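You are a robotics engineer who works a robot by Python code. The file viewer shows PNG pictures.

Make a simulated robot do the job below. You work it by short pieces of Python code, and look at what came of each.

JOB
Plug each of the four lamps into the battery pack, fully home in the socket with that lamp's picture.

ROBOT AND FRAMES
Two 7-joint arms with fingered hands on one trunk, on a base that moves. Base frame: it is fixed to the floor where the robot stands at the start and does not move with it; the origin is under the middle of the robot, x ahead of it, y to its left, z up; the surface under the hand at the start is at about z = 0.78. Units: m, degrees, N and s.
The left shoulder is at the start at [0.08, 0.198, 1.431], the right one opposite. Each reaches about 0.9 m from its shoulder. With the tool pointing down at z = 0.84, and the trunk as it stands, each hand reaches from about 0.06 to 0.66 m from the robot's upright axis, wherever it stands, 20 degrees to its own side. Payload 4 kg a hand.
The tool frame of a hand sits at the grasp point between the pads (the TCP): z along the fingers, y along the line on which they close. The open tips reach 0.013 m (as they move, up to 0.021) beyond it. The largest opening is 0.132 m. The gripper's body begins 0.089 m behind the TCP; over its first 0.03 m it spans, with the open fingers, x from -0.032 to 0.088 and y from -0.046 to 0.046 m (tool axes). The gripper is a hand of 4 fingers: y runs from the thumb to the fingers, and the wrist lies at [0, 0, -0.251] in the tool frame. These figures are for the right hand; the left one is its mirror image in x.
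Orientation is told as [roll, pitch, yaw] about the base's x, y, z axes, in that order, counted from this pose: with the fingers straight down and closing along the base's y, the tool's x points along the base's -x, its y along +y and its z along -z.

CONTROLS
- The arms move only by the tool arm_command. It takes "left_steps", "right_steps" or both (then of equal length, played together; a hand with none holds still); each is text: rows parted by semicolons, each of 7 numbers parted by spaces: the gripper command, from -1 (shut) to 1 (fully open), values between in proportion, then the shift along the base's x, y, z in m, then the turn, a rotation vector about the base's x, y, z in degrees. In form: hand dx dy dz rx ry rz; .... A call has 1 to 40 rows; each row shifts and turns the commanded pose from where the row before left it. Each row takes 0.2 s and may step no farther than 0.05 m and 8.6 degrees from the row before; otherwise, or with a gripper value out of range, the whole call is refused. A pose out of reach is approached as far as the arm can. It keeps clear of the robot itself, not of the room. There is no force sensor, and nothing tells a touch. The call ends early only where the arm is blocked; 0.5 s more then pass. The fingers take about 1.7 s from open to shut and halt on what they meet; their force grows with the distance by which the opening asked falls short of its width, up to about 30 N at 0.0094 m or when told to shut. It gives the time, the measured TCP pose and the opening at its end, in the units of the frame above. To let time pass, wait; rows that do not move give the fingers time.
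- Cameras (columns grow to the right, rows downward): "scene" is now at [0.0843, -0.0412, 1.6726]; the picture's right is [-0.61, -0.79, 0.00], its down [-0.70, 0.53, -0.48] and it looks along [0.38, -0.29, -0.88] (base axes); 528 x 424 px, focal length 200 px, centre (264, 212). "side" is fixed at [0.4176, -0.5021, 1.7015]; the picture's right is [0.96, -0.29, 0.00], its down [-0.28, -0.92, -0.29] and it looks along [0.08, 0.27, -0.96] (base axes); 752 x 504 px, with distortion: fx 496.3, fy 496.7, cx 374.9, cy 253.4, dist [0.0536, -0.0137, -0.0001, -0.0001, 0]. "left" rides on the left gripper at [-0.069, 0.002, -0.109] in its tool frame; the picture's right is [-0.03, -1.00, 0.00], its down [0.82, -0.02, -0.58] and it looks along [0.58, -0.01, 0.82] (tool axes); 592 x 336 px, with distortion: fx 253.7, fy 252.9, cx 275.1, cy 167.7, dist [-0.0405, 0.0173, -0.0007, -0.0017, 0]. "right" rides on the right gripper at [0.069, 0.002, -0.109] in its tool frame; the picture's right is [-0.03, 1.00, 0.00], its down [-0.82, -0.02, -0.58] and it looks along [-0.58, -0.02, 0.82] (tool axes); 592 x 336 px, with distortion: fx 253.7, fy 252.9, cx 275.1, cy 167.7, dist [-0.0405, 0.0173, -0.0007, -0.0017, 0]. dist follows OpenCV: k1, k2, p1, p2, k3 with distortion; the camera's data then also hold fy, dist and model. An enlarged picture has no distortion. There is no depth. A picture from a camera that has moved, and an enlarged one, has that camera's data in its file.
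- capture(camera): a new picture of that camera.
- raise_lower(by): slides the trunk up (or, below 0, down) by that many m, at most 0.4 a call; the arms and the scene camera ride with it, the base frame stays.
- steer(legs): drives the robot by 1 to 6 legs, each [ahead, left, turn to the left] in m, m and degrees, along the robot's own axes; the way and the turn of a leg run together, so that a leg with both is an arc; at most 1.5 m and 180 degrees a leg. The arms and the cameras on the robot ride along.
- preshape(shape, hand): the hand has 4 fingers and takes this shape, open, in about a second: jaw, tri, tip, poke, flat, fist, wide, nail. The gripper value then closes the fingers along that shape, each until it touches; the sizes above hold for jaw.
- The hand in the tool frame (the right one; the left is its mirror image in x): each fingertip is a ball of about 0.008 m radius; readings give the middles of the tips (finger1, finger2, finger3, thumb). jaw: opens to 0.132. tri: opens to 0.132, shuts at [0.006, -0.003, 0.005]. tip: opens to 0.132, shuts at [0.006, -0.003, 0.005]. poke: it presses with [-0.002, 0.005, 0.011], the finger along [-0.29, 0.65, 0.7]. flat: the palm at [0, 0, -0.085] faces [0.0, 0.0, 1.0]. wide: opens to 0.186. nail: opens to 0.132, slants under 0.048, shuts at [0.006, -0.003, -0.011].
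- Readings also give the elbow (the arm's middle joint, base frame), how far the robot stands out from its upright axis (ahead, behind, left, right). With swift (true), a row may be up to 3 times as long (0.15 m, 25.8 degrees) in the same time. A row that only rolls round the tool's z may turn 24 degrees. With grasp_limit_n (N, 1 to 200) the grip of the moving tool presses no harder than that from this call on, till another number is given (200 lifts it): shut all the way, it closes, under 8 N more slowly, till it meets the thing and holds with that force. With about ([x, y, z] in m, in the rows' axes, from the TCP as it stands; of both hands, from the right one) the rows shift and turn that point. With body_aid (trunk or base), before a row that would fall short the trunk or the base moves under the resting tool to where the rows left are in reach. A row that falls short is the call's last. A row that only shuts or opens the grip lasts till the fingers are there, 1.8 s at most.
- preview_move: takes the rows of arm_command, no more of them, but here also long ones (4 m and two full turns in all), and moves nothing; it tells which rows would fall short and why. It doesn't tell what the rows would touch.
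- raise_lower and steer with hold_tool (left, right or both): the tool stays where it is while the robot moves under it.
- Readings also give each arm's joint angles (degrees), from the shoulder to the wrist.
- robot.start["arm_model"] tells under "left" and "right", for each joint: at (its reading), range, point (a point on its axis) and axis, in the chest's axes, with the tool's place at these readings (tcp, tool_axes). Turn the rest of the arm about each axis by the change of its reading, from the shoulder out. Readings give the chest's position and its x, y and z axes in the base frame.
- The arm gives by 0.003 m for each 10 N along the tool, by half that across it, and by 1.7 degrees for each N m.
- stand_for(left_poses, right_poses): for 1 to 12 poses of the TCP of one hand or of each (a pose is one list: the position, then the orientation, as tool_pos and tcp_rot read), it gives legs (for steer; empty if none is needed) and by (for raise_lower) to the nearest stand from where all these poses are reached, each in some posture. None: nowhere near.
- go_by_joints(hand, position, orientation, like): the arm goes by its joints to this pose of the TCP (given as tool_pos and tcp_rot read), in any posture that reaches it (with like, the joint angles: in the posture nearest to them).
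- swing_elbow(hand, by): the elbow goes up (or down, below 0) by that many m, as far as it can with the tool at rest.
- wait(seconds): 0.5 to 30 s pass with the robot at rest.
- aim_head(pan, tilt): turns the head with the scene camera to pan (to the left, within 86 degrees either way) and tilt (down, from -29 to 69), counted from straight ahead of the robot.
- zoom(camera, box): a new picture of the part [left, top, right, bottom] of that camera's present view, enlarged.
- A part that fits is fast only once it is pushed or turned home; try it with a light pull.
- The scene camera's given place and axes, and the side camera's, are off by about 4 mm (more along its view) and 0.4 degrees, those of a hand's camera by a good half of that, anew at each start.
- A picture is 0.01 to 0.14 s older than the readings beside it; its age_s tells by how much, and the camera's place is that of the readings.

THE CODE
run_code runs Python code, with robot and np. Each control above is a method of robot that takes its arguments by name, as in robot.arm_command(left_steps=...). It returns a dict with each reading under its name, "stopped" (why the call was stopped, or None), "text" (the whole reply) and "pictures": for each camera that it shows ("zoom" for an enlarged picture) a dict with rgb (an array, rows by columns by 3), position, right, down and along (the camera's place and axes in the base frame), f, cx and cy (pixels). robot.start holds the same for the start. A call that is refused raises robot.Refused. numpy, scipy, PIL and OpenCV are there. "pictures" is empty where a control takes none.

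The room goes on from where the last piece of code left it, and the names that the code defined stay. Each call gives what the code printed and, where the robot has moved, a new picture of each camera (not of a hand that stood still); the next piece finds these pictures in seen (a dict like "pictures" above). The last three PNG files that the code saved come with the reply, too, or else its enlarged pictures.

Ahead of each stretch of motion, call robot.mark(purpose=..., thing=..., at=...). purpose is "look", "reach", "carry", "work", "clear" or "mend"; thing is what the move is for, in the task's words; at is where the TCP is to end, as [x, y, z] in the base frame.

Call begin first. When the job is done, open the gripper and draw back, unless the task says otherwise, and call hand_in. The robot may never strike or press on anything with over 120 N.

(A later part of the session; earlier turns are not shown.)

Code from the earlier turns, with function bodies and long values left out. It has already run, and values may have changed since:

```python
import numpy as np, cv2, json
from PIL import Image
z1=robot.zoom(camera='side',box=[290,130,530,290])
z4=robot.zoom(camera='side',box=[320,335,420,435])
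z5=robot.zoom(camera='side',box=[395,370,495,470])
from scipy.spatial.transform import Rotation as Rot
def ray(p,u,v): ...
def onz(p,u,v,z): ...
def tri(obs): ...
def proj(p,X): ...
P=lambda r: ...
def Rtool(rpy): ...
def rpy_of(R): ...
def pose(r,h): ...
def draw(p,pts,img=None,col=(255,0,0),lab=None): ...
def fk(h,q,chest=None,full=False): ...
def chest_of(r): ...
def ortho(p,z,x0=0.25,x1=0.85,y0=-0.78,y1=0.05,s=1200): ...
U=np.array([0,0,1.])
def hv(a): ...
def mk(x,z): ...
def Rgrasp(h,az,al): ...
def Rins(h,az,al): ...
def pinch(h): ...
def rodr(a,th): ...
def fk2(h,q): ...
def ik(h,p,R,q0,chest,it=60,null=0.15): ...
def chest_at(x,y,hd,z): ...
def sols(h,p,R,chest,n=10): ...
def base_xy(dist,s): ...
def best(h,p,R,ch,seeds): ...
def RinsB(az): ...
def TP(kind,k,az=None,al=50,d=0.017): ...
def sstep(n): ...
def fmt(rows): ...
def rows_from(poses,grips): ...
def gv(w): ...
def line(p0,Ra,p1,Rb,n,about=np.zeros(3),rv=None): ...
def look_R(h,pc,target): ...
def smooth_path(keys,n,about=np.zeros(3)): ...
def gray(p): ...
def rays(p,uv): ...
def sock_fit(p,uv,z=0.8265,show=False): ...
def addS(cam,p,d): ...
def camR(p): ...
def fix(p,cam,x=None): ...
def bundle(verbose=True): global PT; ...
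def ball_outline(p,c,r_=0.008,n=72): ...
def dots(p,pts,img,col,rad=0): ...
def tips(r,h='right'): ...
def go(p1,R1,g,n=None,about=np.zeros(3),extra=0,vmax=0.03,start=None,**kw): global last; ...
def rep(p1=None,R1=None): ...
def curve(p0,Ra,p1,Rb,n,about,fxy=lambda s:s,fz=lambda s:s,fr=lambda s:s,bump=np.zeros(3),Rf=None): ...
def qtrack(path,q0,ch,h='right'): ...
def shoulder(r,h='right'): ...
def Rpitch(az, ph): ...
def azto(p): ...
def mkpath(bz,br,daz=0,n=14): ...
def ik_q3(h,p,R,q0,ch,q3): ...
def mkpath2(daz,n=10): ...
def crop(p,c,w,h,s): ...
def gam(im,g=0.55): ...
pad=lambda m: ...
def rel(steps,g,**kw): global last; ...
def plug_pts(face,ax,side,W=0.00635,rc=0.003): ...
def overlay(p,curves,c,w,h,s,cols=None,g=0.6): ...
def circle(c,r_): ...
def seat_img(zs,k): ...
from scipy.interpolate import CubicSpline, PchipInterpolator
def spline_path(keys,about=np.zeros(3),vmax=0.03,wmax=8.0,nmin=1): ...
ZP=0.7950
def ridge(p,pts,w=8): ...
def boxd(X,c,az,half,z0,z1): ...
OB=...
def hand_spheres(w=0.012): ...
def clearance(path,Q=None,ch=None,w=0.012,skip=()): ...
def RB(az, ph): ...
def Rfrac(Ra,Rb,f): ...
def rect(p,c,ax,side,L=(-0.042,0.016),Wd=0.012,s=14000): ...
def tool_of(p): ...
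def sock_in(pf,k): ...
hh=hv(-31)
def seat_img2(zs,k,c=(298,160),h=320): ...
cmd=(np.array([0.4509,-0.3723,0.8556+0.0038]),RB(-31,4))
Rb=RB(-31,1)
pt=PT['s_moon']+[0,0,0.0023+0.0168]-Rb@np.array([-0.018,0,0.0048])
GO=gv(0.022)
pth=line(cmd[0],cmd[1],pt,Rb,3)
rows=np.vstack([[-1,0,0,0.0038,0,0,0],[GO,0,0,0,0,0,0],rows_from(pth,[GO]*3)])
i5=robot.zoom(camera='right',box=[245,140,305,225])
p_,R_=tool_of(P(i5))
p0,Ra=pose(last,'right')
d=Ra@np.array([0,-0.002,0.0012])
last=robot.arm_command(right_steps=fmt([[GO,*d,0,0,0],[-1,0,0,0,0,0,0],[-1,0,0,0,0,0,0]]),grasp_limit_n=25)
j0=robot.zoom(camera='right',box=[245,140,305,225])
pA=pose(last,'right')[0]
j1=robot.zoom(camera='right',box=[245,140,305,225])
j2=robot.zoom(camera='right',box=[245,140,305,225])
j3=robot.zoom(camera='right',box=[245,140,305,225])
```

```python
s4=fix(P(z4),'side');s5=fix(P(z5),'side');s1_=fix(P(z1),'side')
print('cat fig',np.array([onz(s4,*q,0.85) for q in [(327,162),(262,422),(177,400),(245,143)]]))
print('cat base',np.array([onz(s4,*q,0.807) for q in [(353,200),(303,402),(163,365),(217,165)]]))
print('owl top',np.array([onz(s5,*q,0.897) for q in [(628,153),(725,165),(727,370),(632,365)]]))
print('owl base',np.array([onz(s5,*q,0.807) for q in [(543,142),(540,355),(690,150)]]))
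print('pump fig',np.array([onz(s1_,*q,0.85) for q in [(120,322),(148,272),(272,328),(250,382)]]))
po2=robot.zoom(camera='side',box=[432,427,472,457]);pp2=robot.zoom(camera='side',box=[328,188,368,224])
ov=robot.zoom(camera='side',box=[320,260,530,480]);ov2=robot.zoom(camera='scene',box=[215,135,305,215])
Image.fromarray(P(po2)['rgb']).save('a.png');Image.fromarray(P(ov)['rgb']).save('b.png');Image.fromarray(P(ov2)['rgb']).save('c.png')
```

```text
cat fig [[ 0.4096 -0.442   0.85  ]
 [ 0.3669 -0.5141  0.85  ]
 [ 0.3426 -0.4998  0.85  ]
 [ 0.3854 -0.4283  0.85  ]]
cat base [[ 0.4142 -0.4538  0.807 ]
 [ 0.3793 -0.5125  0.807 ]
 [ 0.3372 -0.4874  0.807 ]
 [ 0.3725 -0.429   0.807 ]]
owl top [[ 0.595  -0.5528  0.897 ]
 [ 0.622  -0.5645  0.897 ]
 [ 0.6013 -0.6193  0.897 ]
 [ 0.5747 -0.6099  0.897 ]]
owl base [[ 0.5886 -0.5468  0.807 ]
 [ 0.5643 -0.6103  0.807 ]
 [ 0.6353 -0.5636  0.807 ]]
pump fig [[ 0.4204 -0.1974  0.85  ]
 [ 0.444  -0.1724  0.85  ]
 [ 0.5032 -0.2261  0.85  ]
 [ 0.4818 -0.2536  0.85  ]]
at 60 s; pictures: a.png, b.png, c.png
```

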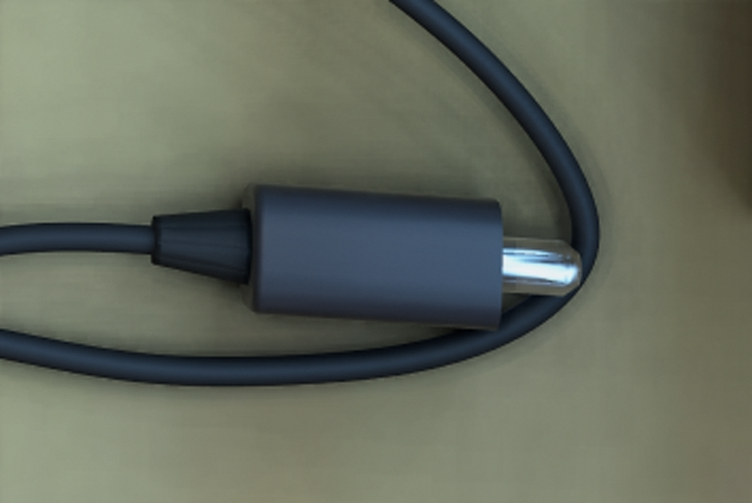

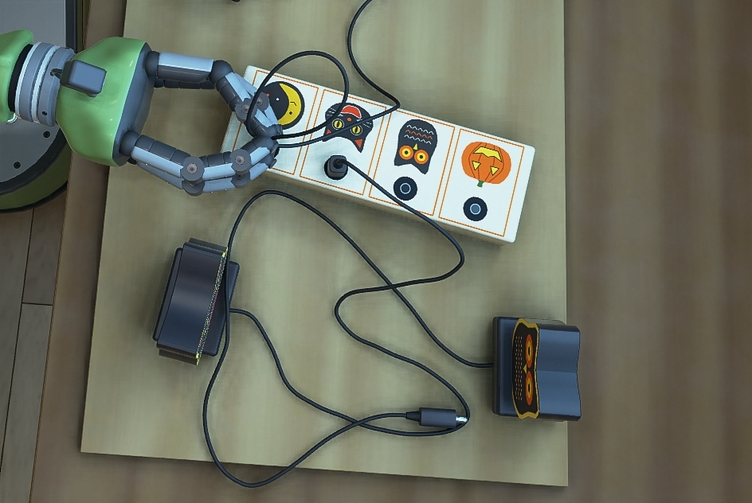

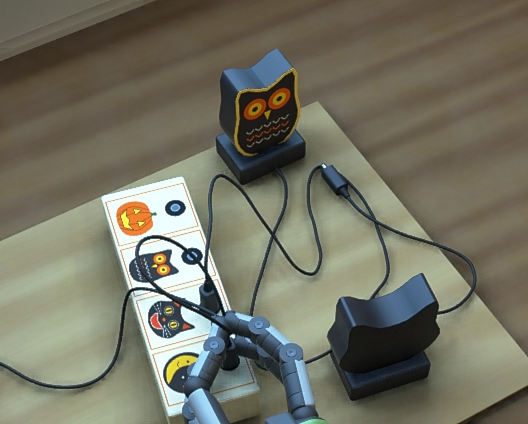

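```python
OB.update({'catL':((0.376,-0.471),59.4,(0.043,0.016),0.78,0.885),'catB':((0.376,-0.471),59.4,(0.035,0.025),0.78,0.809),
 'owlL':((0.600,-0.587),69.5,(0.036,0.018),0.78,0.905),'owlB':((0.600,-0.587),69.5,(0.035,0.026),0.78,0.809),
 'pumpL':((0.462,-0.2125),-42,(0.043,0.018),0.78,0.897),'pumpB':((0.462,-0.2125),-42,(0.035,0.026),0.78,0.809),
 'moonP':((0.4592,-0.3789),0,(0.007,0.007),0.82,0.875)})
so_=fix(P(po2),'side');o_tipb=onz(so_,556,268,ZP);o_rel=onz(so_,155,240,ZP);to=(o_tipb-o_rel)/np.linalg.norm(o_tipb-o_rel);azo=np.degrees(np.arctan2(to[1],to[0]));o_face=o_tipb-to*0.0067;print(o_face,azo,np.linalg.norm(o_tipb-o_rel))
ch=chest_of(last);q0=np.array(last['right_joint angles'])
for al in (50,54):
    Rg=Rgrasp('right',azo,al);pin=o_face-to*0.018;pin[2]=0.7972;pg=pin-Rg@pinch('right')
    pth=[(pg+[0,0,z],Rg) for z in (0,0.02,0.04,0.06,0.08)];Q=qtrack(pth,ik('right',pg,Rg,[41,-7,17,81,52,-62,-122],ch)[0],ch)
    print(al,np.round(Q[0]),clearance(pth,Q,ch,w=0.024))
    for az in (50,57,64):
        Ri=Rins('right',az,al);pi_=PT['s_owl']+[0,0,0.018]-hv(az)*0.0025-Ri@pinch('right')
        qi=ik('right',pi_,Ri,[40,0,50,30,78,-118,23],ch)[0]
        print('   I',az,np.round(qi),clearance([(pi_,Ri)],np.array([qi]),ch,w=0.002))
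```

```text
[ 0.5354 -0.6062  0.795 ] -20.502231660920664 0.042568199626193265
50 [  39.    4.   11.   77.   48.  -61. -117.    0.] {'pack': (79, 0, 11), 'catL': (24, 0, 38), 'pumpL': (224, 0, 42), 'moonL': (318, 0, 11), 'owlL': (22, 0, 8), 'table': (0, 0, 16), 'catP': (114, 0, 28), 'catB': (32, 0, 34), 'owlB': (19, 0, 8), 'pumpB': (259, 0, 42), 'moonP': (141, 0, 30)}
   I 50 [  34.    9.   46.   31.   76. -113.   29.] {'pack': (3, 0, 0), 'catL': (58, 0, 6), 'pumpL': (169, 0, 19), 'moonL': (209, 0, 16), 'owlL': (54, 0, 11), 'table': (27, 0, 0), 'catP': (8, 0, 19), 'catB': (70, 0, 3), 'owlB': (63, 0, 11), 'pumpB': (181, 0, 17), 'moonP': (48, 0, 19)}
   I 57 [  33.   17.   39.   29.   78. -117.   25.] {'pack': (5, 0, 8), 'catL': (65, 0, 3), 'pumpL': (175, 0, 17), 'moonL': (210, 0, 16), 'owlL': (47, 0, 11), 'table': (27, 0, 0), 'catP': (13, 0, 17), 'catB': (73, 0, 3), 'owlB': (58, 0, 11), 'pumpB': (184, 0, 17), 'moonP': (53, 0, 19)}
   I 64 [  33.   25.   31.   26.   79. -121.   21.] {'pack': (3, 0, 8), 'catL': (71, 0, 3), 'pumpL': (178, 0, 17), 'moonL': (211, 0, 16), 'owlL': (42, 0, 11), 'table': (27, 0, 0), 'catP': (15, 0, 17), 'catB': (77, 0, 3), 'owlB': (55, 0, 11), 'pumpB': (187, 0, 17), 'moonP': (58, 0, 19)}
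54 [  40.    5.    8.   79.   52.  -56. -123.    0.] {'pack': (80, 0, 11), 'catL': (12, 0, 38), 'pumpL': (224, 0, 42), 'moonL': (318, 0, 11), 'owlL': (24, 0, 8), 'table': (0, 0, 16), 'catP': (113, 0, 28), 'catB': (27, 0, 34), 'owlB': (22, 0, 8), 'pumpB': (257, 0, 42), 'moonP': (140, 0, 30)}
   I 50 [  32.    7.   49.   31.   73. -112.   31.] {'pack': (5, 0, 0), 'catL': (59, 0, 5), 'pumpL': (168, 0, 19), 'moonL': (209, 0, 16), 'owlL': (54, 0, 11), 'table': (29, 0, 0), 'catP': (6, 0, 19), 'catB': (73, 0, 3), 'owlB': (65, 0, 11), 'pumpB': (181, 0, 17), 'moonP': (48, 0, 19)}
   I 57 [  32.   15.   44.   29.   74. -116.   27.] {'pack': (6, 0, 8), 'catL': (66, 0, 3), 'pumpL': (173, 0, 19), 'moonL': (210, 0, 16), 'owlL': (47, 0, 11), 'table': (29, 0, 0), 'catP': (11, 0, 18), 'catB': (75, 0, 3), 'owlB': (61, 0, 11), 'pumpB': (183, 0, 17), 'moonP': (52, 0, 19)}
   I 64 [  31.   22.   37.   26.   75. -120.   22.] {'pack': (5, 0, 8), 'catL': (71, 0, 3), 'pumpL': (178, 0, 17), 'moonL': (211, 0, 16), 'owlL': (42, 0, 11), 'table': (29, 0, 0), 'catP': (15, 0, 17), 'catB': (79, 0, 3), 'owlB': (57, 0, 11), 'pumpB': (186, 0, 17), 'moonP': (57, 0, 19)}
at 60 s; pictures: none, as the robot has not moved
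```

```python
ALO=52;Rg=Rgrasp('right',azo,ALO);pin_o=o_face-to*0.018;pin_o[2]=0.7972;pgo=pin_o-Rg@pinch('right')
p0,Ra=pose(last,'right')
keys=[(p0,Ra),(p0-hh*0.028+[0,0,0.008],Ra),(p0-hh*0.035+[0,0,0.05],RB(-31,-8)),(p0-hh*0.02+[0,0,0.10],RB(-31,-20))]
pw=spline_path(keys,vmax=0.025);Q=qtrack(pw,last['right_joint angles'],ch);print(np.round(Q));print(clearance(pw,Q,ch,w=0.024))
for up in (0.09,0.12):
    ppre=pgo+[0,0,up];qg=ik('right',ppre,Rg,[40,-10,30,80,52,-62,-122],ch)[0];print(np.round(qg))
    QQ=np.array([Q[-1,:7]+(qg-Q[-1,:7])*s for s in np.linspace(0,1,21)]);pj=[fk('right',q,ch) for q in QQ]
    print(np.array([p for p,R in pj[::2]]));print(clearance(pj,QQ,ch,w=0.024))
```

```text
[[ -2. -43.  29.  78.  27.  38.  47.   0.]
 [ -4. -44.  27.  81.  29.  40.  45.   0.]
 [ -7. -49.  26.  89.  40.  37.  35.   0.]
 [ -7. -52.  26. 100.  62.  30.  17.   0.]
 [ -6. -55.  27. 110.  93.  27. -13.   0.]
 [ -4. -55.  29. 117. 124.  32. -47.   0.]
 [ -2. -53.  28. 121. 135.  38. -62.   0.]]
{'pack': (5, 0, 1), 'catL': (18, 0, 11), 'pumpL': (54, 0, 19), 'moonL': (178, 0, 3), 'owlL': (201, 0, 8), 'table': (19, 0, 33), 'catP': (39, 0, 8), 'catB': (40, 0, 11), 'owlB': (198, 0, 8), 'pumpB': (58, 1, 3), 'moonP': (1, 0, 8)}
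[  40.   -5.   30.   80.   49.  -72. -107.]
[[ 0.4391 -0.3651  0.963 ]
 [ 0.4663 -0.3937  1.0022]
 [ 0.491  -0.4107  1.0367]
 [ 0.515  -0.4193  1.0613]
 [ 0.5389 -0.4243  1.0724]
 [ 0.5616 -0.4313  1.0684]
 [ 0.58   -0.445   1.0498]
 [ 0.59   -0.4691  1.0192]
 [ 0.5867 -0.5046  0.9809]
 [ 0.566  -0.5503  0.9407]
 [ 0.5252 -0.6024  0.9044]]
{'pack': (101, 18, 24), 'catL': (40, 20, 34), 'pumpL': (80, 0, 3), 'moonL': (201, 0, 1), 'owlL': (24, 18, 16), 'table': (90, 20, 16), 'catP': (65, 16, 35), 'catB': (100, 20, 34), 'owlB': (82, 20, 24), 'pumpB': (150, 0, 3), 'moonP': (65, 0, 8)}
[  40.   -6.   35.   81.   50.  -77. -103.]
[[ 0.4391 -0.3651  0.963 ]
 [ 0.4681 -0.3931  1.0079]
 [ 0.4936 -0.4086  1.0477]
 [ 0.518  -0.4151  1.077 ]
 [ 0.542  -0.4179  1.0916]
 [ 0.5648 -0.423   1.0901]
 [ 0.5834 -0.4359  1.0731]
 [ 0.5934 -0.4605  1.0437]
 [ 0.5897 -0.498   1.0067]
 [ 0.568  -0.5468  0.9681]
 [ 0.5252 -0.6024  0.9344]]
{'pack': (107, 0, 0), 'catL': (62, 20, 34), 'pumpL': (80, 0, 3), 'moonL': (201, 0, 1), 'owlL': (38, 19, 16), 'table': (120, 20, 16), 'catP': (86, 16, 35), 'catB': (129, 20, 34), 'owlB': (109, 20, 24), 'pumpB': (150, 0, 3), 'moonP': (65, 0, 8)}
at 60 s; pictures: none, as the robot has not moved
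```

```python
sh=shoulder(last);Rz=rodr(U,np.radians(-19))
K2=p0-hh*0.04+[0,0,0.075];R2=RB(-29,0);K3=sh+Rz@(K2+hh*0.01+[0,0,0.02]-sh);R3=Rz@RB(-27,0)
keys=[(p0,Ra),(p0-hh*0.03+[0,0,0.008],Ra),(K2,R2),(K3,R3)]
pw=spline_path(keys,vmax=0.028);Q=qtrack(pw,last['right_joint angles'],ch);print(np.round(Q));print(K3,clearance(pw,Q,ch,w=0.024))
ppre=pgo+[0,0,0.11];qg=ik('right',ppre,Rg,[40,-10,30,80,52,-62,-122],ch)[0]
QQ=np.array([Q[-1,:7]+(qg-Q[-1,:7])*s for s in np.linspace(0,1,21)]);pj=[fk('right',q,ch) for q in QQ]
print(np.array([p for p,R in pj[::2]]));print(clearance(pj,QQ,ch,w=0.024))
GO=gv(0.023)
rows=np.vstack([[GO,0,0,-0.001,0,0,0],[GO,0,0,0,0,0,0],rows_from(pw,[GO]*40)])
print(robot.preview_move(right_steps=fmt(rows))['text'][:200])
```

```text
[[ -2. -43.  29.  78.  27.  38.  47.   0.]
 [ -4. -44.  27.  81.  30.  40.  44.   0.]
 [ -7. -48.  25.  88.  35.  39.  39.   0.]
 [ -6. -49.  23.  97.  41.  34.  35.   0.]
 [ -5. -50.  19. 107.  47.  28.  31.   0.]
 [ -8. -50.  17. 111.  60.  37.  15.   0.]
 [ -2. -49.  13. 114.  60.  34.  15.   0.]
 [  7. -47.  10. 117.  58.  27.  20.   0.]
 [ 16. -45.   7. 118.  52.  20.  29.   0.]
 [ 21. -43.   4. 120.  47.  16.  36.   0.]]
[ 0.3661 -0.4581  0.958 ] {'pack': (5, 0, 1), 'catL': (18, 0, 11), 'pumpL': (54, 0, 19), 'moonL': (178, 0, 3), 'owlL': (201, 0, 8), 'table': (19, 0, 33), 'catP': (39, 0, 8), 'catB': (40, 0, 11), 'owlB': (198, 0, 8), 'pumpB': (58, 1, 3), 'moonP': (1, 0, 8)}
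[[ 0.366  -0.4581  0.958 ]
 [ 0.4012 -0.4647  0.9474]
 [ 0.4333 -0.4729  0.9381]
 [ 0.4616 -0.4829  0.9302]
 [ 0.4858 -0.4947  0.9237]
 [ 0.5055 -0.5084  0.9188]
 [ 0.5202 -0.524   0.9156]
 [ 0.5298 -0.5413  0.9143]
 [ 0.5339 -0.5604  0.9152]
 [ 0.5324 -0.5808  0.9185]
 [ 0.5252 -0.6024  0.9244]]
{'pack': (57, 9, 19), 'catL': (-1, 6, 4), 'pumpL': (133, 9, 35), 'moonL': (233, 10, 35), 'owlL': (34, 19, 8), 'table': (76, 12, 19), 'catP': (34, 8, 19), 'catB': (64, 7, 3), 'owlB': (88, 16, 16), 'pumpB': (179, 10, 35), 'moonP': (37, 6, 19)}
right hand would fall short: row 9, 10, 11 (row 9: the arm would meet the robot's body; short by 0.005 m and 0.0 degrees; the last pose is in reach with the trunk moved by -0.5 m; with body_aid the ro
at 60 s; pictures: scene, side
```

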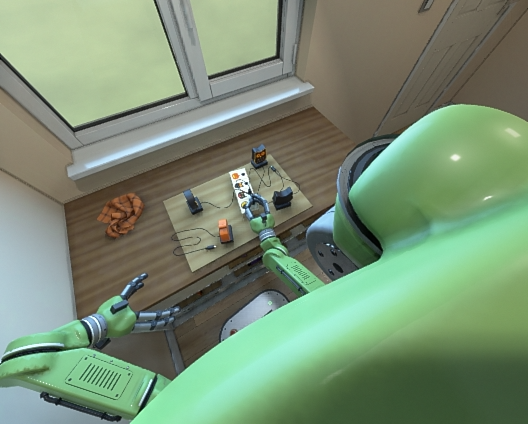

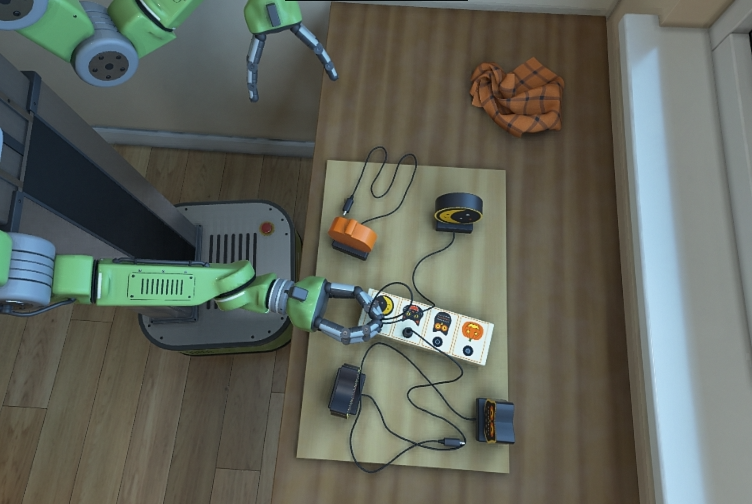

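```python
for K3,az3,ph3 in [([0.45,-0.47,0.99],-50,-5),([0.46,-0.48,0.98],-52,-10),([0.47,-0.49,1.0],-50,-15)]:
    K3=np.array(K3);R3=RB(az3,ph3)
    keys=[(p0,Ra),(p0-hh*0.03+[0,0,0.008],Ra),(K2,RB(-32,0)),(np.array([0.422,-0.415,0.968]),RB(-42,-3)),(K3,R3)]
    pw=spline_path(keys,vmax=0.028);Q=qtrack(pw,last['right_joint angles'],ch);print(np.round(Q[[3,5,7,-1]]));print(K3,clearance(pw,Q,ch,w=0.024))
    QQ=np.array([Q[-1,:7]+(qg-Q[-1,:7])*s for s in np.linspace(0,1,21)]);pj=[fk('right',q,ch) for q in QQ]
    print(np.array([p for p,R in pj[::4]]));print(clearance(pj,QQ,ch,w=0.024))
    rows=np.vstack([[GO,0,0,-0.001,0,0,0],[GO,0,0,0,0,0,0],rows_from(pw,[GO]*40)])
    print(robot.preview_move(right_steps=fmt(rows))['text'][:120]);print()
```

```text
[[ -9. -49.  23.  96.  45.  39.  30.   0.]
 [-11. -50.  20. 110.  66.  40.   7.   0.]
 [ -1. -47.  20. 113.  81.  33.  -6.   0.]
 [  5. -41.  27. 109.  98.  38. -28.   0.]]
[ 0.45 -0.47  0.99] {'pack': (5, 0, 1), 'catL': (18, 0, 11), 'pumpL': (54, 0, 19), 'moonL': (178, 0, 3), 'owlL': (160, 10, 0), 'table': (19, 0, 33), 'catP': (39, 0, 8), 'catB': (40, 0, 11), 'owlB': (198, 0, 8), 'pumpB': (58, 1, 3), 'moonP': (1, 0, 8)}
[[ 0.45   -0.47    0.99  ]
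 [ 0.5103 -0.4751  1.0458]
 [ 0.5601 -0.4752  1.0615]
 [ 0.5898 -0.4914  1.0354]
 [ 0.583  -0.5354  0.9815]
 [ 0.5252 -0.6024  0.9244]]
{'pack': (118, 18, 24), 'catL': (54, 20, 34), 'pumpL': (128, 1, 39), 'moonL': (215, 11, 35), 'owlL': (30, 18, 16), 'table': (110, 20, 16), 'catP': (80, 15, 35), 'catB': (119, 20, 34), 'owlB': (100, 20, 24), 'pumpB': (188, 1, 39), 'moonP': (91, 0, 3)}
every row is in reach
right fingertips at the last pose, as now bent (base frame): [[0.449, -0.479, 1.008], [0.443, -0.4

[[-10. -50.  23.  96.  46.  39.  29.   0.]
 [-10. -50.  20. 110.  68.  39.   6.   0.]
 [  1. -47.  21. 113.  85.  33. -10.   0.]
 [  5. -40.  33. 105. 106.  44. -38.   0.]]
[ 0.46 -0.48  0.98] {'pack': (5, 0, 1), 'catL': (18, 0, 11), 'pumpL': (54, 0, 19), 'moonL': (178, 0, 3), 'owlL': (144, 10, 0), 'table': (19, 0, 33), 'catP': (39, 0, 8), 'catB': (40, 0, 11), 'owlB': (195, 10, 0), 'pumpB': (58, 1, 3), 'moonP': (1, 0, 8)}
[[ 0.46   -0.48    0.98  ]
 [ 0.5141 -0.4941  1.0541]
 [ 0.562  -0.491   1.0822]
 [ 0.5934 -0.4993  1.0573]
 [ 0.5877 -0.5374  0.9944]
 [ 0.5252 -0.6024  0.9244]]
{'pack': (120, 19, 25), 'catL': (54, 20, 34), 'pumpL': (128, 0, 39), 'moonL': (226, 12, 35), 'owlL': (32, 18, 16), 'table': (110, 20, 16), 'catP': (84, 0, 3), 'catB': (119, 20, 34), 'owlB': (100, 20, 24), 'pumpB': (191, 0, 39), 'moonP': (88, 0, 3)}
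every row is in reach
right fingertips at the last pose, as now bent (base frame): [[0.459, -0.49, 0.998], [0.451, -0.48

[[-10. -49.  23.  96.  45.  39.  29.   0.]
 [-11. -50.  20. 110.  66.  39.   7.   0.]
 [  0. -47.  20. 114.  83.  33.  -8.   0.]
 [  9. -42.  41. 105. 124.  46. -58.   0.]]
[ 0.47 -0.49  1.  ] {'pack': (5, 0, 1), 'catL': (18, 0, 11), 'pumpL': (54, 0, 19), 'moonL': (178, 0, 3), 'owlL': (143, 11, 0), 'table': (19, 0, 33), 'catP': (39, 0, 8), 'catB': (40, 0, 11), 'owlB': (198, 0, 8), 'pumpB': (58, 1, 3), 'moonP': (1, 0, 8)}
[[ 0.47   -0.49    1.    ]
 [ 0.5046 -0.5218  1.0888]
 [ 0.5474 -0.5156  1.1282]
 [ 0.5858 -0.5118  1.0997]
 [ 0.5884 -0.5405  1.018 ]
 [ 0.5252 -0.6024  0.9244]]
{'pack': (125, 19, 25), 'catL': (54, 20, 34), 'pumpL': (163, 0, 39), 'moonL': (248, 0, 3), 'owlL': (34, 19, 16), 'table': (110, 20, 16), 'catP': (105, 16, 34), 'catB': (119, 20, 34), 'owlB': (100, 20, 24), 'pumpB': (231, 0, 6), 'moonP': (114, 0, 3)}
right hand would fall short: row 11, 12, 13 (row 11: the arm would meet the robot's body; short by 0.02 m and 3.0 degree
at 60 s; pictures: scene, side
```

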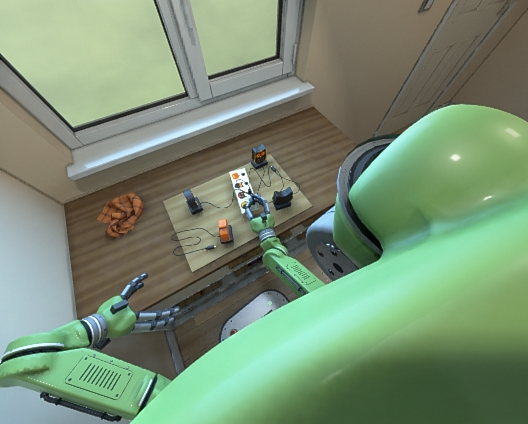

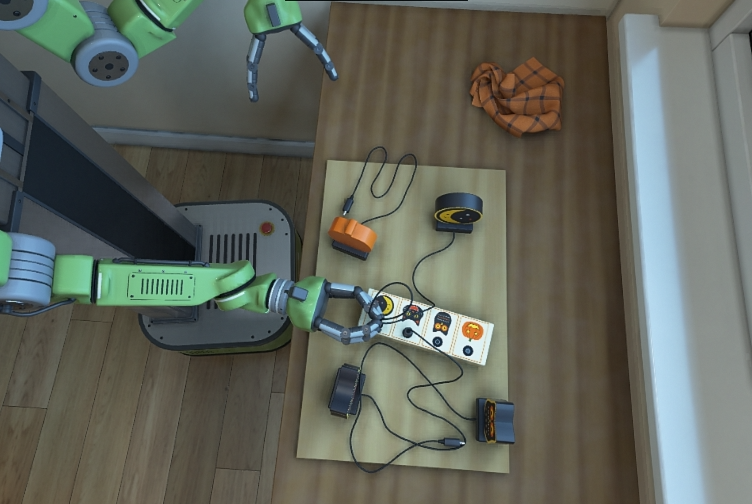

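```python
K3=np.array([0.452,-0.47,0.985]);R3=RB(-54,-4)
keys=[(p0,Ra),(p0-hh*0.03+[0,0,0.008],Ra),(K2,RB(-33,0)),(np.array([0.424,-0.415,0.965]),RB(-45,-2)),(K3,R3)]
pw=spline_path(keys,vmax=0.025);Q=qtrack(pw,last['right_joint angles'],ch);print(np.round(Q[[3,5,7,-1]]));print(K3,clearance(pw,Q,ch,w=0.024))
rows=np.vstack([[GO,0,0,-0.001,0,0,0],[GO,0,0,0,0,0,0],rows_from(pw,[GO]*40)])
tx=robot.preview_move(right_steps=fmt(rows))['text'];print(tx[:120])
if 'every row' in tx:
    robot.mark(purpose='clear',thing='plug of the moon lamp',at=K3.tolist())
    last=robot.arm_command(right_steps=fmt(rows));rep(K3,R3)
    ov=robot.zoom(camera='side',box=[320,220,530,480]);ov2=robot.zoom(camera='scene',box=[195,135,305,235]);ov3=robot.zoom(camera='left',box=[230,140,370,260])
```

```text
[[-10. -49.  24.  93.  44.  41.  30.   0.]
 [-15. -50.  20. 107.  62.  44.   9.   0.]
 [ -8. -46.  19. 111.  73.  42.  -2.   0.]
 [  0. -37.  25. 107.  90.  47. -25.   0.]]
[ 0.452 -0.47   0.985] {'pack': (5, 0, 1), 'catL': (18, 0, 11), 'pumpL': (54, 0, 19), 'moonL': (178, 0, 3), 'owlL': (155, 11, 0), 'table': (19, 0, 33), 'catP': (39, 0, 8), 'catB': (40, 0, 11), 'owlB': (198, 0, 8), 'pumpB': (58, 1, 3), 'moonP': (1, 0, 8)}
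every row is in reach
right fingertips at the last pose, as now bent (base frame): [[0.45, -0.478, 1.003], [0.444, -0.48
stopped None pos [ 0.4512 -0.469   0.9859] rot [-3.3, 86.3, 122.9] w 0.0237 q [0.7, -54.6, 54.9, 87.4, 81.1, 45.5, -12.4]
 tips [[0.0182, 0.0199, 0.0052], [-0.0185, 0.0186, 0.0054], [-0.0172, -0.0199, 0.0057], [0.0178, -0.0199, 0.0055]]
 err mm [-0.8  1.   0.9] deg [-0.122  -0.3523  0.1926]
at 63 s; pictures: scene, right, side, 207_zoom.png, 208_zoom.png, 209_zoom.png
```

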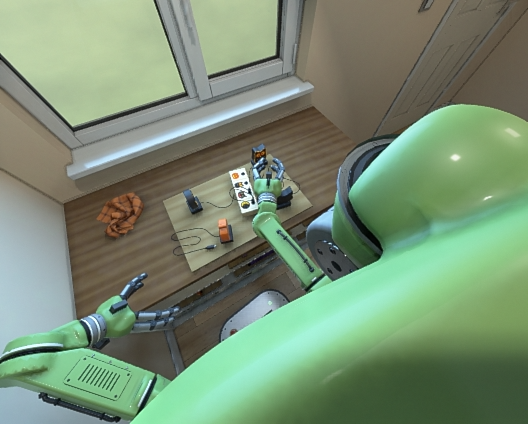

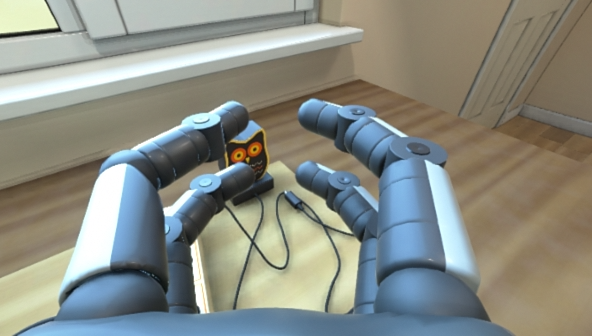

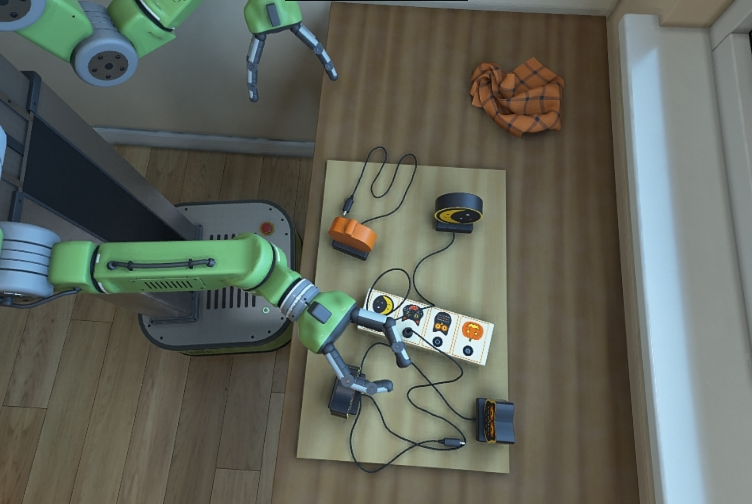

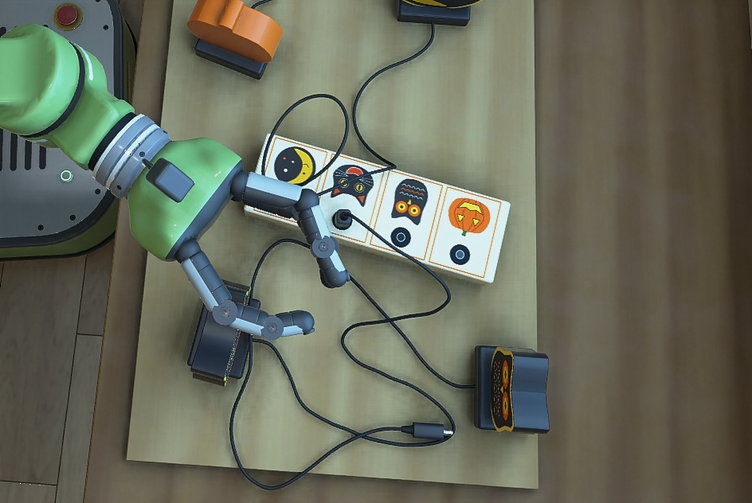

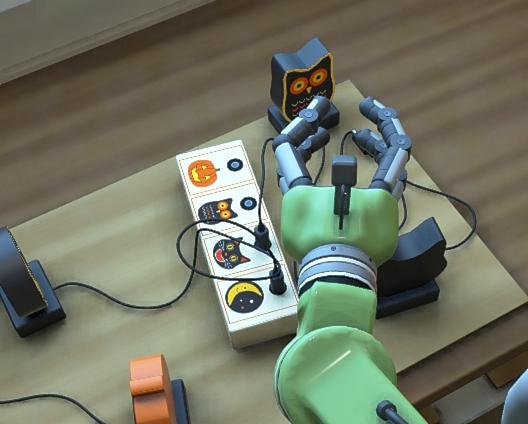

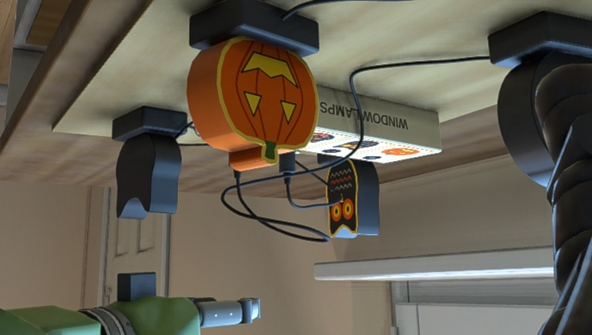

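```python
ch=chest_of(last);q0=np.array(last['right_joint angles']);ppre=pgo+[0,0,0.11]
qg=ik('right',ppre,Rg,[40,-15,45,70,52,-62,-122],ch)[0];print(np.round(qg))
QQ=np.array([q0+(qg-q0)*s for s in np.linspace(0,1,21)]);pj=[fk('right',q,ch) for q in QQ]
print(np.array([p for p,R in pj[::4]]));cl=clearance(pj,QQ,ch,w=0.024);print(cl)
if min(v[0] for v in cl.values())>25:
    robot.mark(purpose='reach',thing='plug of the owl lamp',at=pgo.tolist())
    last=robot.go_by_joints(hand='right',position=ppre.tolist(),orientation=rpy_of(Rg).tolist(),like=qg.tolist());rep(ppre,Rg)
    o1=robot.zoom(camera='right',box=[200,0,350,120])
```

```text
[  40.  -11.   45.   72.   50.  -73. -106.]
[[ 0.4509 -0.4691  0.9873]
 [ 0.518  -0.472   1.0272]
 [ 0.5678 -0.4768  1.0366]
 [ 0.593  -0.4972  1.0145]
 [ 0.5822 -0.5404  0.971 ]
 [ 0.5252 -0.6024  0.9245]]
{'pack': (115, 16, 35), 'catL': (54, 20, 34), 'pumpL': (109, 1, 39), 'moonL': (204, 11, 35), 'owlL': (28, 18, 16), 'table': (110, 20, 16), 'catP': (74, 15, 35), 'catB': (118, 19, 35), 'owlB': (100, 20, 24), 'pumpB': (171, 1, 39), 'moonP': (87, 15, 35)}
Traceback (most recent call last):
  File "code71", line 8, in <module>
    last=robot.go_by_joints(hand='right',position=ppre.tolist(),orientation=rpy_of(Rg).tolist(),like=qg.tolist());rep(ppre,Rg)
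Refused: it found no way there; nothing moved
at 63 s; pictures: scene, side
```

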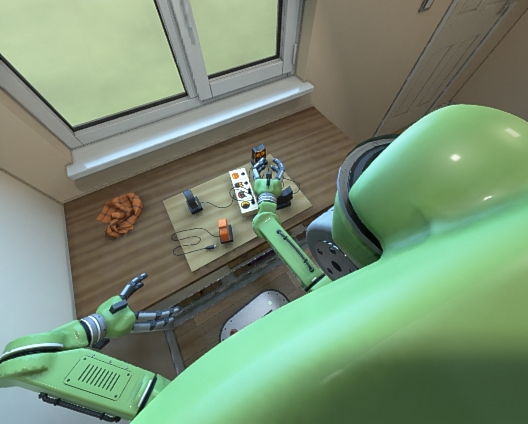

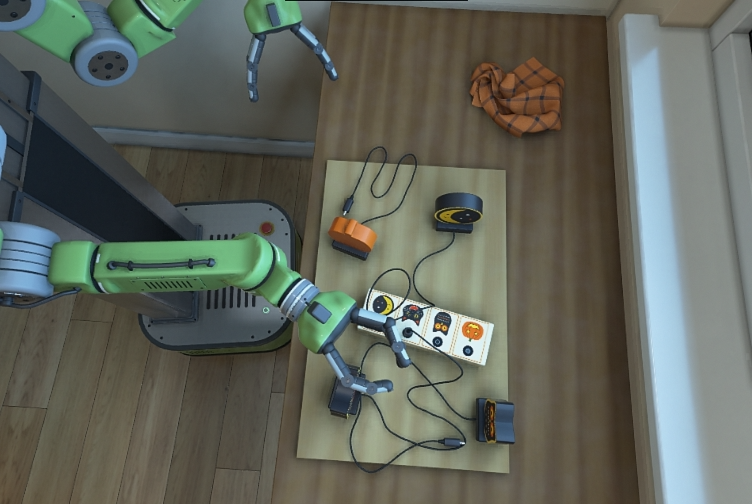

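```python
def jpath(q0,q1,ch,n):
    QQ=np.array([q0+(q1-q0)*s for s in sstep(n)]);pj=[fk('right',q,ch) for q in QQ]
    return QQ,pj
p0,Ra=pose(last,'right')
QQ,pj=jpath(q0,qg,ch,28);pj[0]=(p0,Ra)
rows=rows_from(pj,[GO]*40);print(np.linalg.norm(rows[:,4:],axis=1).max())
print(robot.preview_move(right_steps=fmt(rows))['text'][:400])
```

```text
7.302803561492558
every row is in reach
right fingertips at the last pose, as now bent (base frame): [[0.526, -0.582, 0.907], [0.546, -0.591, 0.935], [0.532, -0.627, 0.935], [0.512, -0.62, 0.907]]
at 63 s; pictures: scene, side
```

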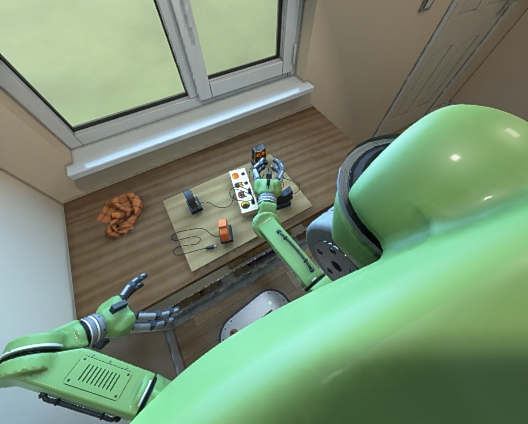

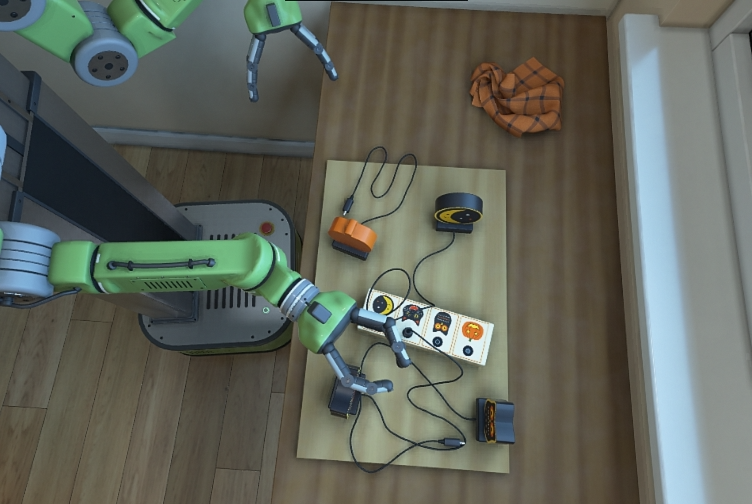

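```python
Ri=Rins('right',57,ALO);pi_=PT['s_owl']+[0,0,0.06]-Ri@pinch('right')
ext=line(ppre,Rg,pi_+[0,0,0.03],Ri,10)
tx2=robot.preview_move(right_steps=fmt(np.vstack([rows,rows_from(ext,[GO]*10)])))['text'];print(tx2[:300])
if 'every row' in tx2:
    robot.mark(purpose='reach',thing='plug of the owl lamp',at=pgo.tolist())
    last=robot.arm_command(right_steps=fmt(rows));rep(ppre,Rg)
    o1=robot.zoom(camera='right',box=[200,0,350,120])
```

```text
every row is in reach
right fingertips at the last pose, as now bent (base frame): [[0.567, -0.45, 0.919], [0.551, -0.473, 0.896], [0.518, -0.452, 0.896], [0.533, -0.428, 0.918]]
stopped stopped in row 7 (right hand): the arm was blocked (arm near the robot's body); the commanded pose is now the measured one pos [ 0.5105 -0.4715  1.0247] rot [97.6, 59.3, -126.3] w 0.0237 q [7.4, -48.2, 55.0, 84.0, 75.3, 25.1, -29.4]
 tips [[0.0182, 0.0199, 0.0052], [-0.0185, 0.0186, 0.0054], [-0.0172, -0.0199, 0.0057], [0.0178, -0.0199, 0.0055]]
 err mm [-14.7334 130.9351 100.2375] deg [118.7196 -91.0567 -52.4999]
  !! stopped in row 7 (right hand): the arm was blocked (arm near the robot's body); the commanded pose is now the measured one
at 66 s; pictures: scene, right, side, 217_zoom.png
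```

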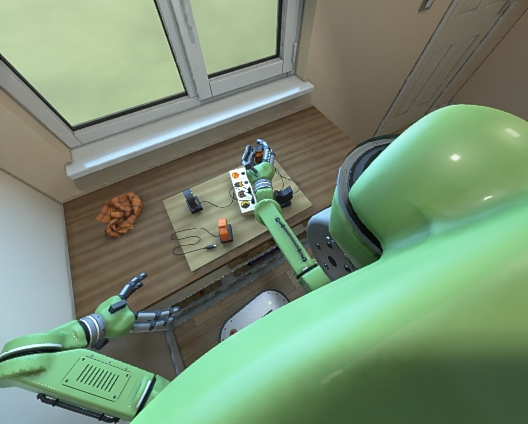

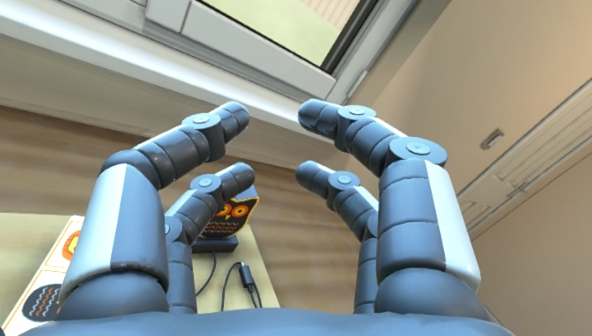

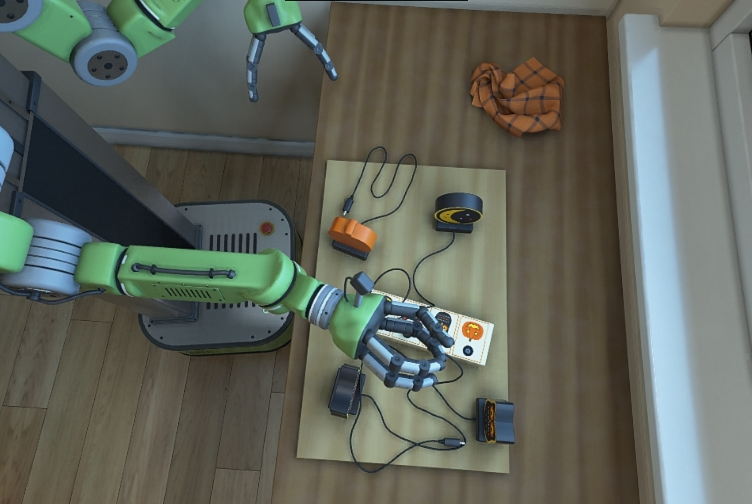

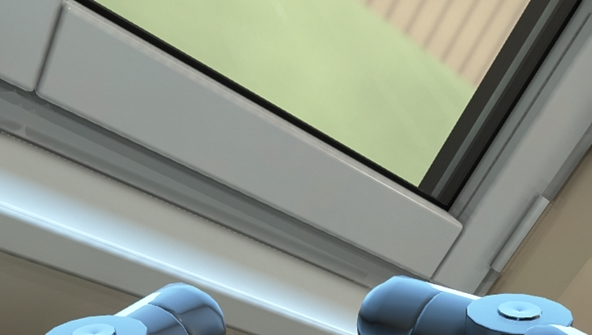

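```python
ch=chest_of(last);q0=np.array(last['right_joint angles']);print(fk2('right',q0)[2][[2,3]],last['right_elbow'])
qg=ik('right',ppre,Rg,[40,-5,35,78,50,-73,-106],ch)[0];print(np.round(qg))
def jpath2(qs,ts,ch,n):
    pc=PchipInterpolator(ts,np.array(qs));tt=np.linspace(0,1,200);F=[fk('right',q,ch) for q in pc(tt)]
    c=[max(np.linalg.norm(b[0]-a[0])/0.03,np.degrees(Rot.from_matrix(b[1]@a[1].T).magnitude())/7.5) for a,b in zip(F[:-1],F[1:])]
    C=np.r_[0,np.cumsum(c)];n=int(np.ceil(C[-1]+0.9));QQ=pc(np.interp(sstep(n)*C[-1],C,tt))
    return QQ,[fk('right',q,ch) for q in QQ]
qm=np.array([6.5,-20,42,70,67,-8,-52.])
QQ,pj=jpath2([q0,qm,qg],[0,0.35,1],ch,26);p0,Ra=pose(last,'right');pj[0]=(p0,Ra)
print(np.round(QQ[::2]));print(np.array([p for p,R in pj[::3]]));print(clearance(pj,QQ,ch,w=0.024))
rows=rows_from(pj,[GO]*40);print(len(rows))
print(robot.preview_move(right_steps=fmt(np.vstack([rows,rows_from(ext,[GO]*10)])))['text'][:300])
```

```text
[[-0.0455 -0.1805 -0.1117]
 [ 0.0098 -0.1878 -0.2741]] [0.0407, -0.1896, 1.0362]
[  40.   -5.   33.   81.   50.  -77. -103.]
[[   7.  -48.   55.   84.   75.   25.  -29.]
 [   7.  -41.   52.   80.   74.   19.  -34.]
 [   7.  -32.   48.   75.   71.   10.  -40.]
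 [   7.  -25.   44.   71.   69.    1.  -46.]
 [   7.  -20.   42.   70.   67.   -8.  -52.]
 [   7.  -17.   40.   70.   65.  -17.  -58.]
 [  10.  -14.   38.   70.   62.  -26.  -65.]
 [  13.  -11.   36.   71.   60.  -36.  -72.]
 [  19.   -8.   35.   72.   58.  -46.  -79.]
 [  25.   -7.   34.   74.   55.  -56.  -87.]
 [  30.   -6.   33.   76.   53.  -64.  -93.]
 [  36.   -5.   33.   79.   51.  -71.  -99.]
 [  40.   -5.   33.   81.   50.  -77. -103.]]
[[ 0.5105 -0.4715  1.0247]
 [ 0.578  -0.4489  1.004 ]
 [ 0.6445 -0.4194  0.9887]
 [ 0.6809 -0.3871  0.9813]
 [ 0.6926 -0.3841  0.9671]
 [ 0.6812 -0.4204  0.9476]
 [ 0.6414 -0.487   0.9306]
 [ 0.5831 -0.5538  0.9235]
 [ 0.5252 -0.6024  0.9245]]
{'pack': (65, 18, 17), 'catL': (54, 24, 34), 'pumpL': (70, 7, 39), 'moonL': (92, 12, 35), 'owlL': (-5, 20, 16), 'table': (105, 20, 16), 'catP': (34, 18, 35), 'catB': (115, 21, 35), 'owlB': (84, 20, 16), 'pumpB': (136, 7, 39), 'moonP': (58, 8, 39)}
24
every row is in reach
right fingertips at the last pose, as now bent (base frame): [[0.567, -0.45, 0.917], [0.551, -0.473, 0.895], [0.518, -0.452, 0.895], [0.534, -0.428, 0.917]]
at 66 s; pictures: scene, side
```

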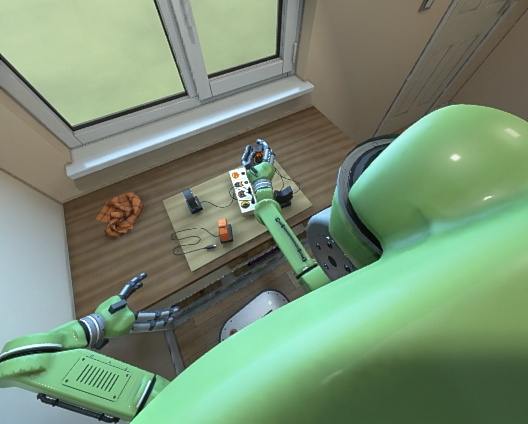

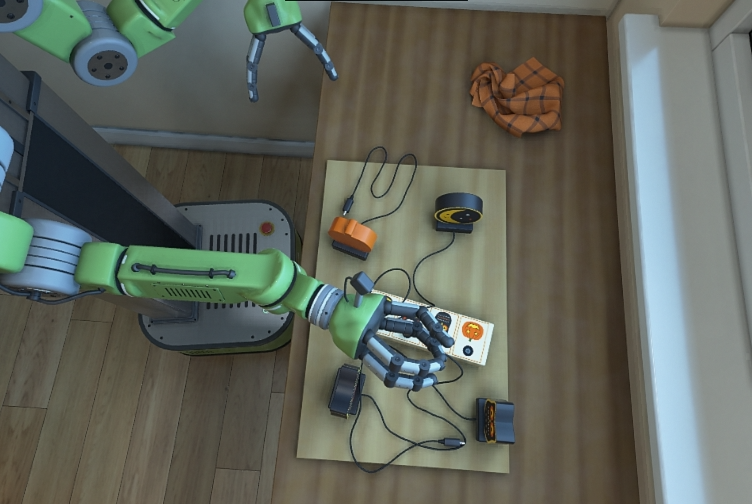

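```python
ppre=pgo+[0,0,0.12];qg=ik('right',ppre,Rg,[40,-8,38,78,50,-73,-106],ch)[0]
qm=np.array([6.5,-26,50,74,68,-5,-50.]);qm2=np.array([27,-13,46,76,56,-55,-86.])
QQ,pj=jpath2([q0,qm,qm2,qg],[0,0.33,0.75,1],ch,26);pj[0]=(p0,Ra)
print(np.round(QQ[::2]));print(np.array([p for p,R in pj[::3]]));cl=clearance(pj,QQ,ch,w=0.024);print(cl)
rows=rows_from(pj,[GO]*40);print(len(rows))
ext=line(ppre,Rg,pi_+[0,0,0.03],Ri,10)
tx=robot.preview_move(right_steps=fmt(np.vstack([rows,rows_from(ext,[GO]*10)])))['text'];print(tx[:300])
if 'every row' in tx and min(v[0] for v in cl.values())>25:
    robot.mark(purpose='reach',thing='plug of the owl lamp',at=pgo.tolist())
    last=robot.arm_command(right_steps=fmt(rows));rep(ppre,Rg)
    o1=robot.zoom(camera='right',box=[200,0,350,120])
```

```text
[[   7.  -48.   55.   84.   75.   25.  -29.]
 [   7.  -42.   54.   80.   74.   19.  -34.]
 [   7.  -34.   52.   77.   72.   10.  -40.]
 [   7.  -29.   51.   74.   69.    1.  -46.]
 [   7.  -25.   50.   74.   67.   -8.  -52.]
 [   9.  -22.   49.   74.   65.  -18.  -59.]
 [  13.  -19.   48.   74.   63.  -27.  -66.]
 [  17.  -17.   48.   75.   61.  -36.  -73.]
 [  22.  -15.   47.   75.   58.  -46.  -79.]
 [  27.  -13.   46.   76.   56.  -55.  -86.]
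 [  32.  -10.   43.   77.   54.  -65.  -93.]
 [  36.   -8.   39.   79.   52.  -73.  -98.]
 [  40.   -6.   36.   80.   50.  -78. -102.]]
[[ 0.5105 -0.4715  1.0247]
 [ 0.5794 -0.4487  1.0356]
 [ 0.6412 -0.4168  1.0507]
 [ 0.6734 -0.3923  1.0641]
 [ 0.678  -0.4104  1.0606]
 [ 0.6628 -0.4552  1.0435]
 [ 0.6302 -0.5118  1.0177]
 [ 0.5784 -0.5663  0.9745]
 [ 0.5252 -0.6024  0.9345]]
{'pack': (130, 22, 24), 'catL': (62, 24, 34), 'pumpL': (99, 5, 39), 'moonL': (153, 8, 19), 'owlL': (36, 22, 16), 'table': (120, 24, 24), 'catP': (94, 1, 3), 'catB': (129, 24, 34), 'owlB': (109, 24, 24), 'pumpB': (167, 4, 39), 'moonP': (96, 1, 6)}
24
every row is in reach
right fingertips at the last pose, as now bent (base frame): [[0.568, -0.45, 0.918], [0.551, -0.473, 0.895], [0.519, -0.452, 0.895], [0.534, -0.428, 0.918]]
stopped None pos [ 0.5263 -0.6036  0.9338] rot [0.4, -51.7, -21.0] w 0.0237 q [39.8, -6.0, 35.2, 81.2, 50.2, -78.4, -101.6]
 tips [[0.0182, 0.0199, 0.0052], [-0.0185, 0.0186, 0.0054], [-0.0172, -0.0199, 0.0057], [0.0178, -0.0199, 0.0055]]
 err mm [ 1.0666 -1.1649 -0.6625] deg [ 0.3374  0.193  -0.1832]
at 72 s; pictures: scene, right, side, 223_zoom.png
```

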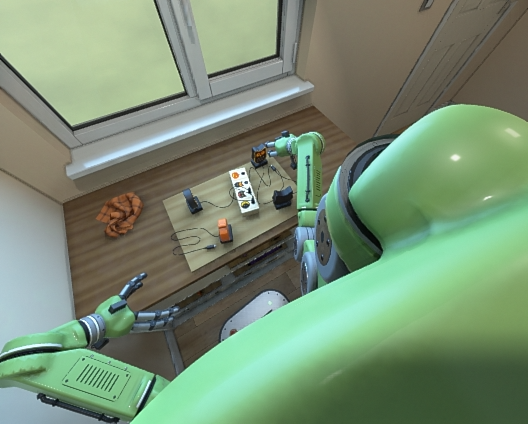

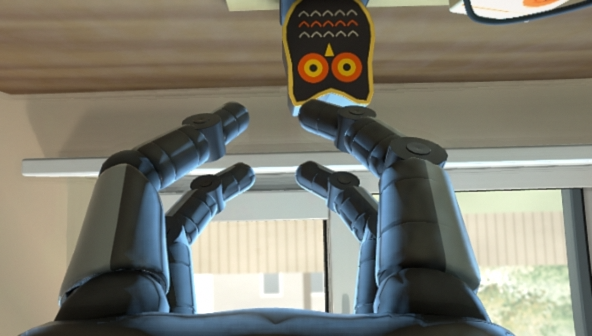

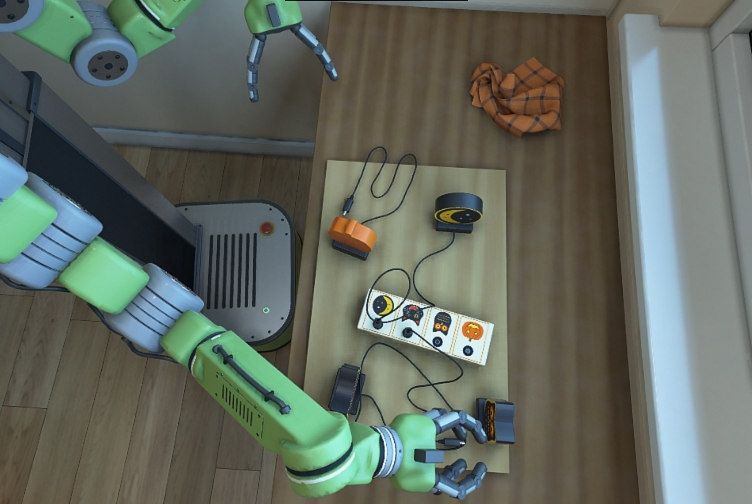

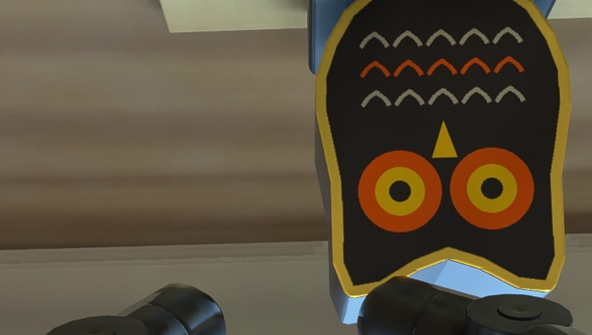

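```python
go(pgo+[0,0,0.025],Rg,GO,n=6)
o1=robot.zoom(camera='right',box=[195,20,355,150]);o2=robot.zoom(camera='side',box=[310,380,500,504]);o3=robot.zoom(camera='left',box=[200,150,340,250])
```

```text
stopped None pos [ 0.5242 -0.6031  0.838 ] rot [-0.1, -52.4, -20.4] w 0.0237 q [39.9, -3.8, 25.5, 72.3, 49.9, -60.5, -118.1]
 tips [[0.0182, 0.0199, 0.0052], [-0.0185, 0.0186, 0.0054], [-0.0172, -0.0199, 0.0057], [0.0178, -0.0199, 0.0055]]
 err mm [-1.0334 -0.6649 -1.4625] deg [-0.1972 -0.3534  0.0232]
at 74 s; pictures: scene, right, side, 226_zoom.png, 227_zoom.png, 228_zoom.png
```

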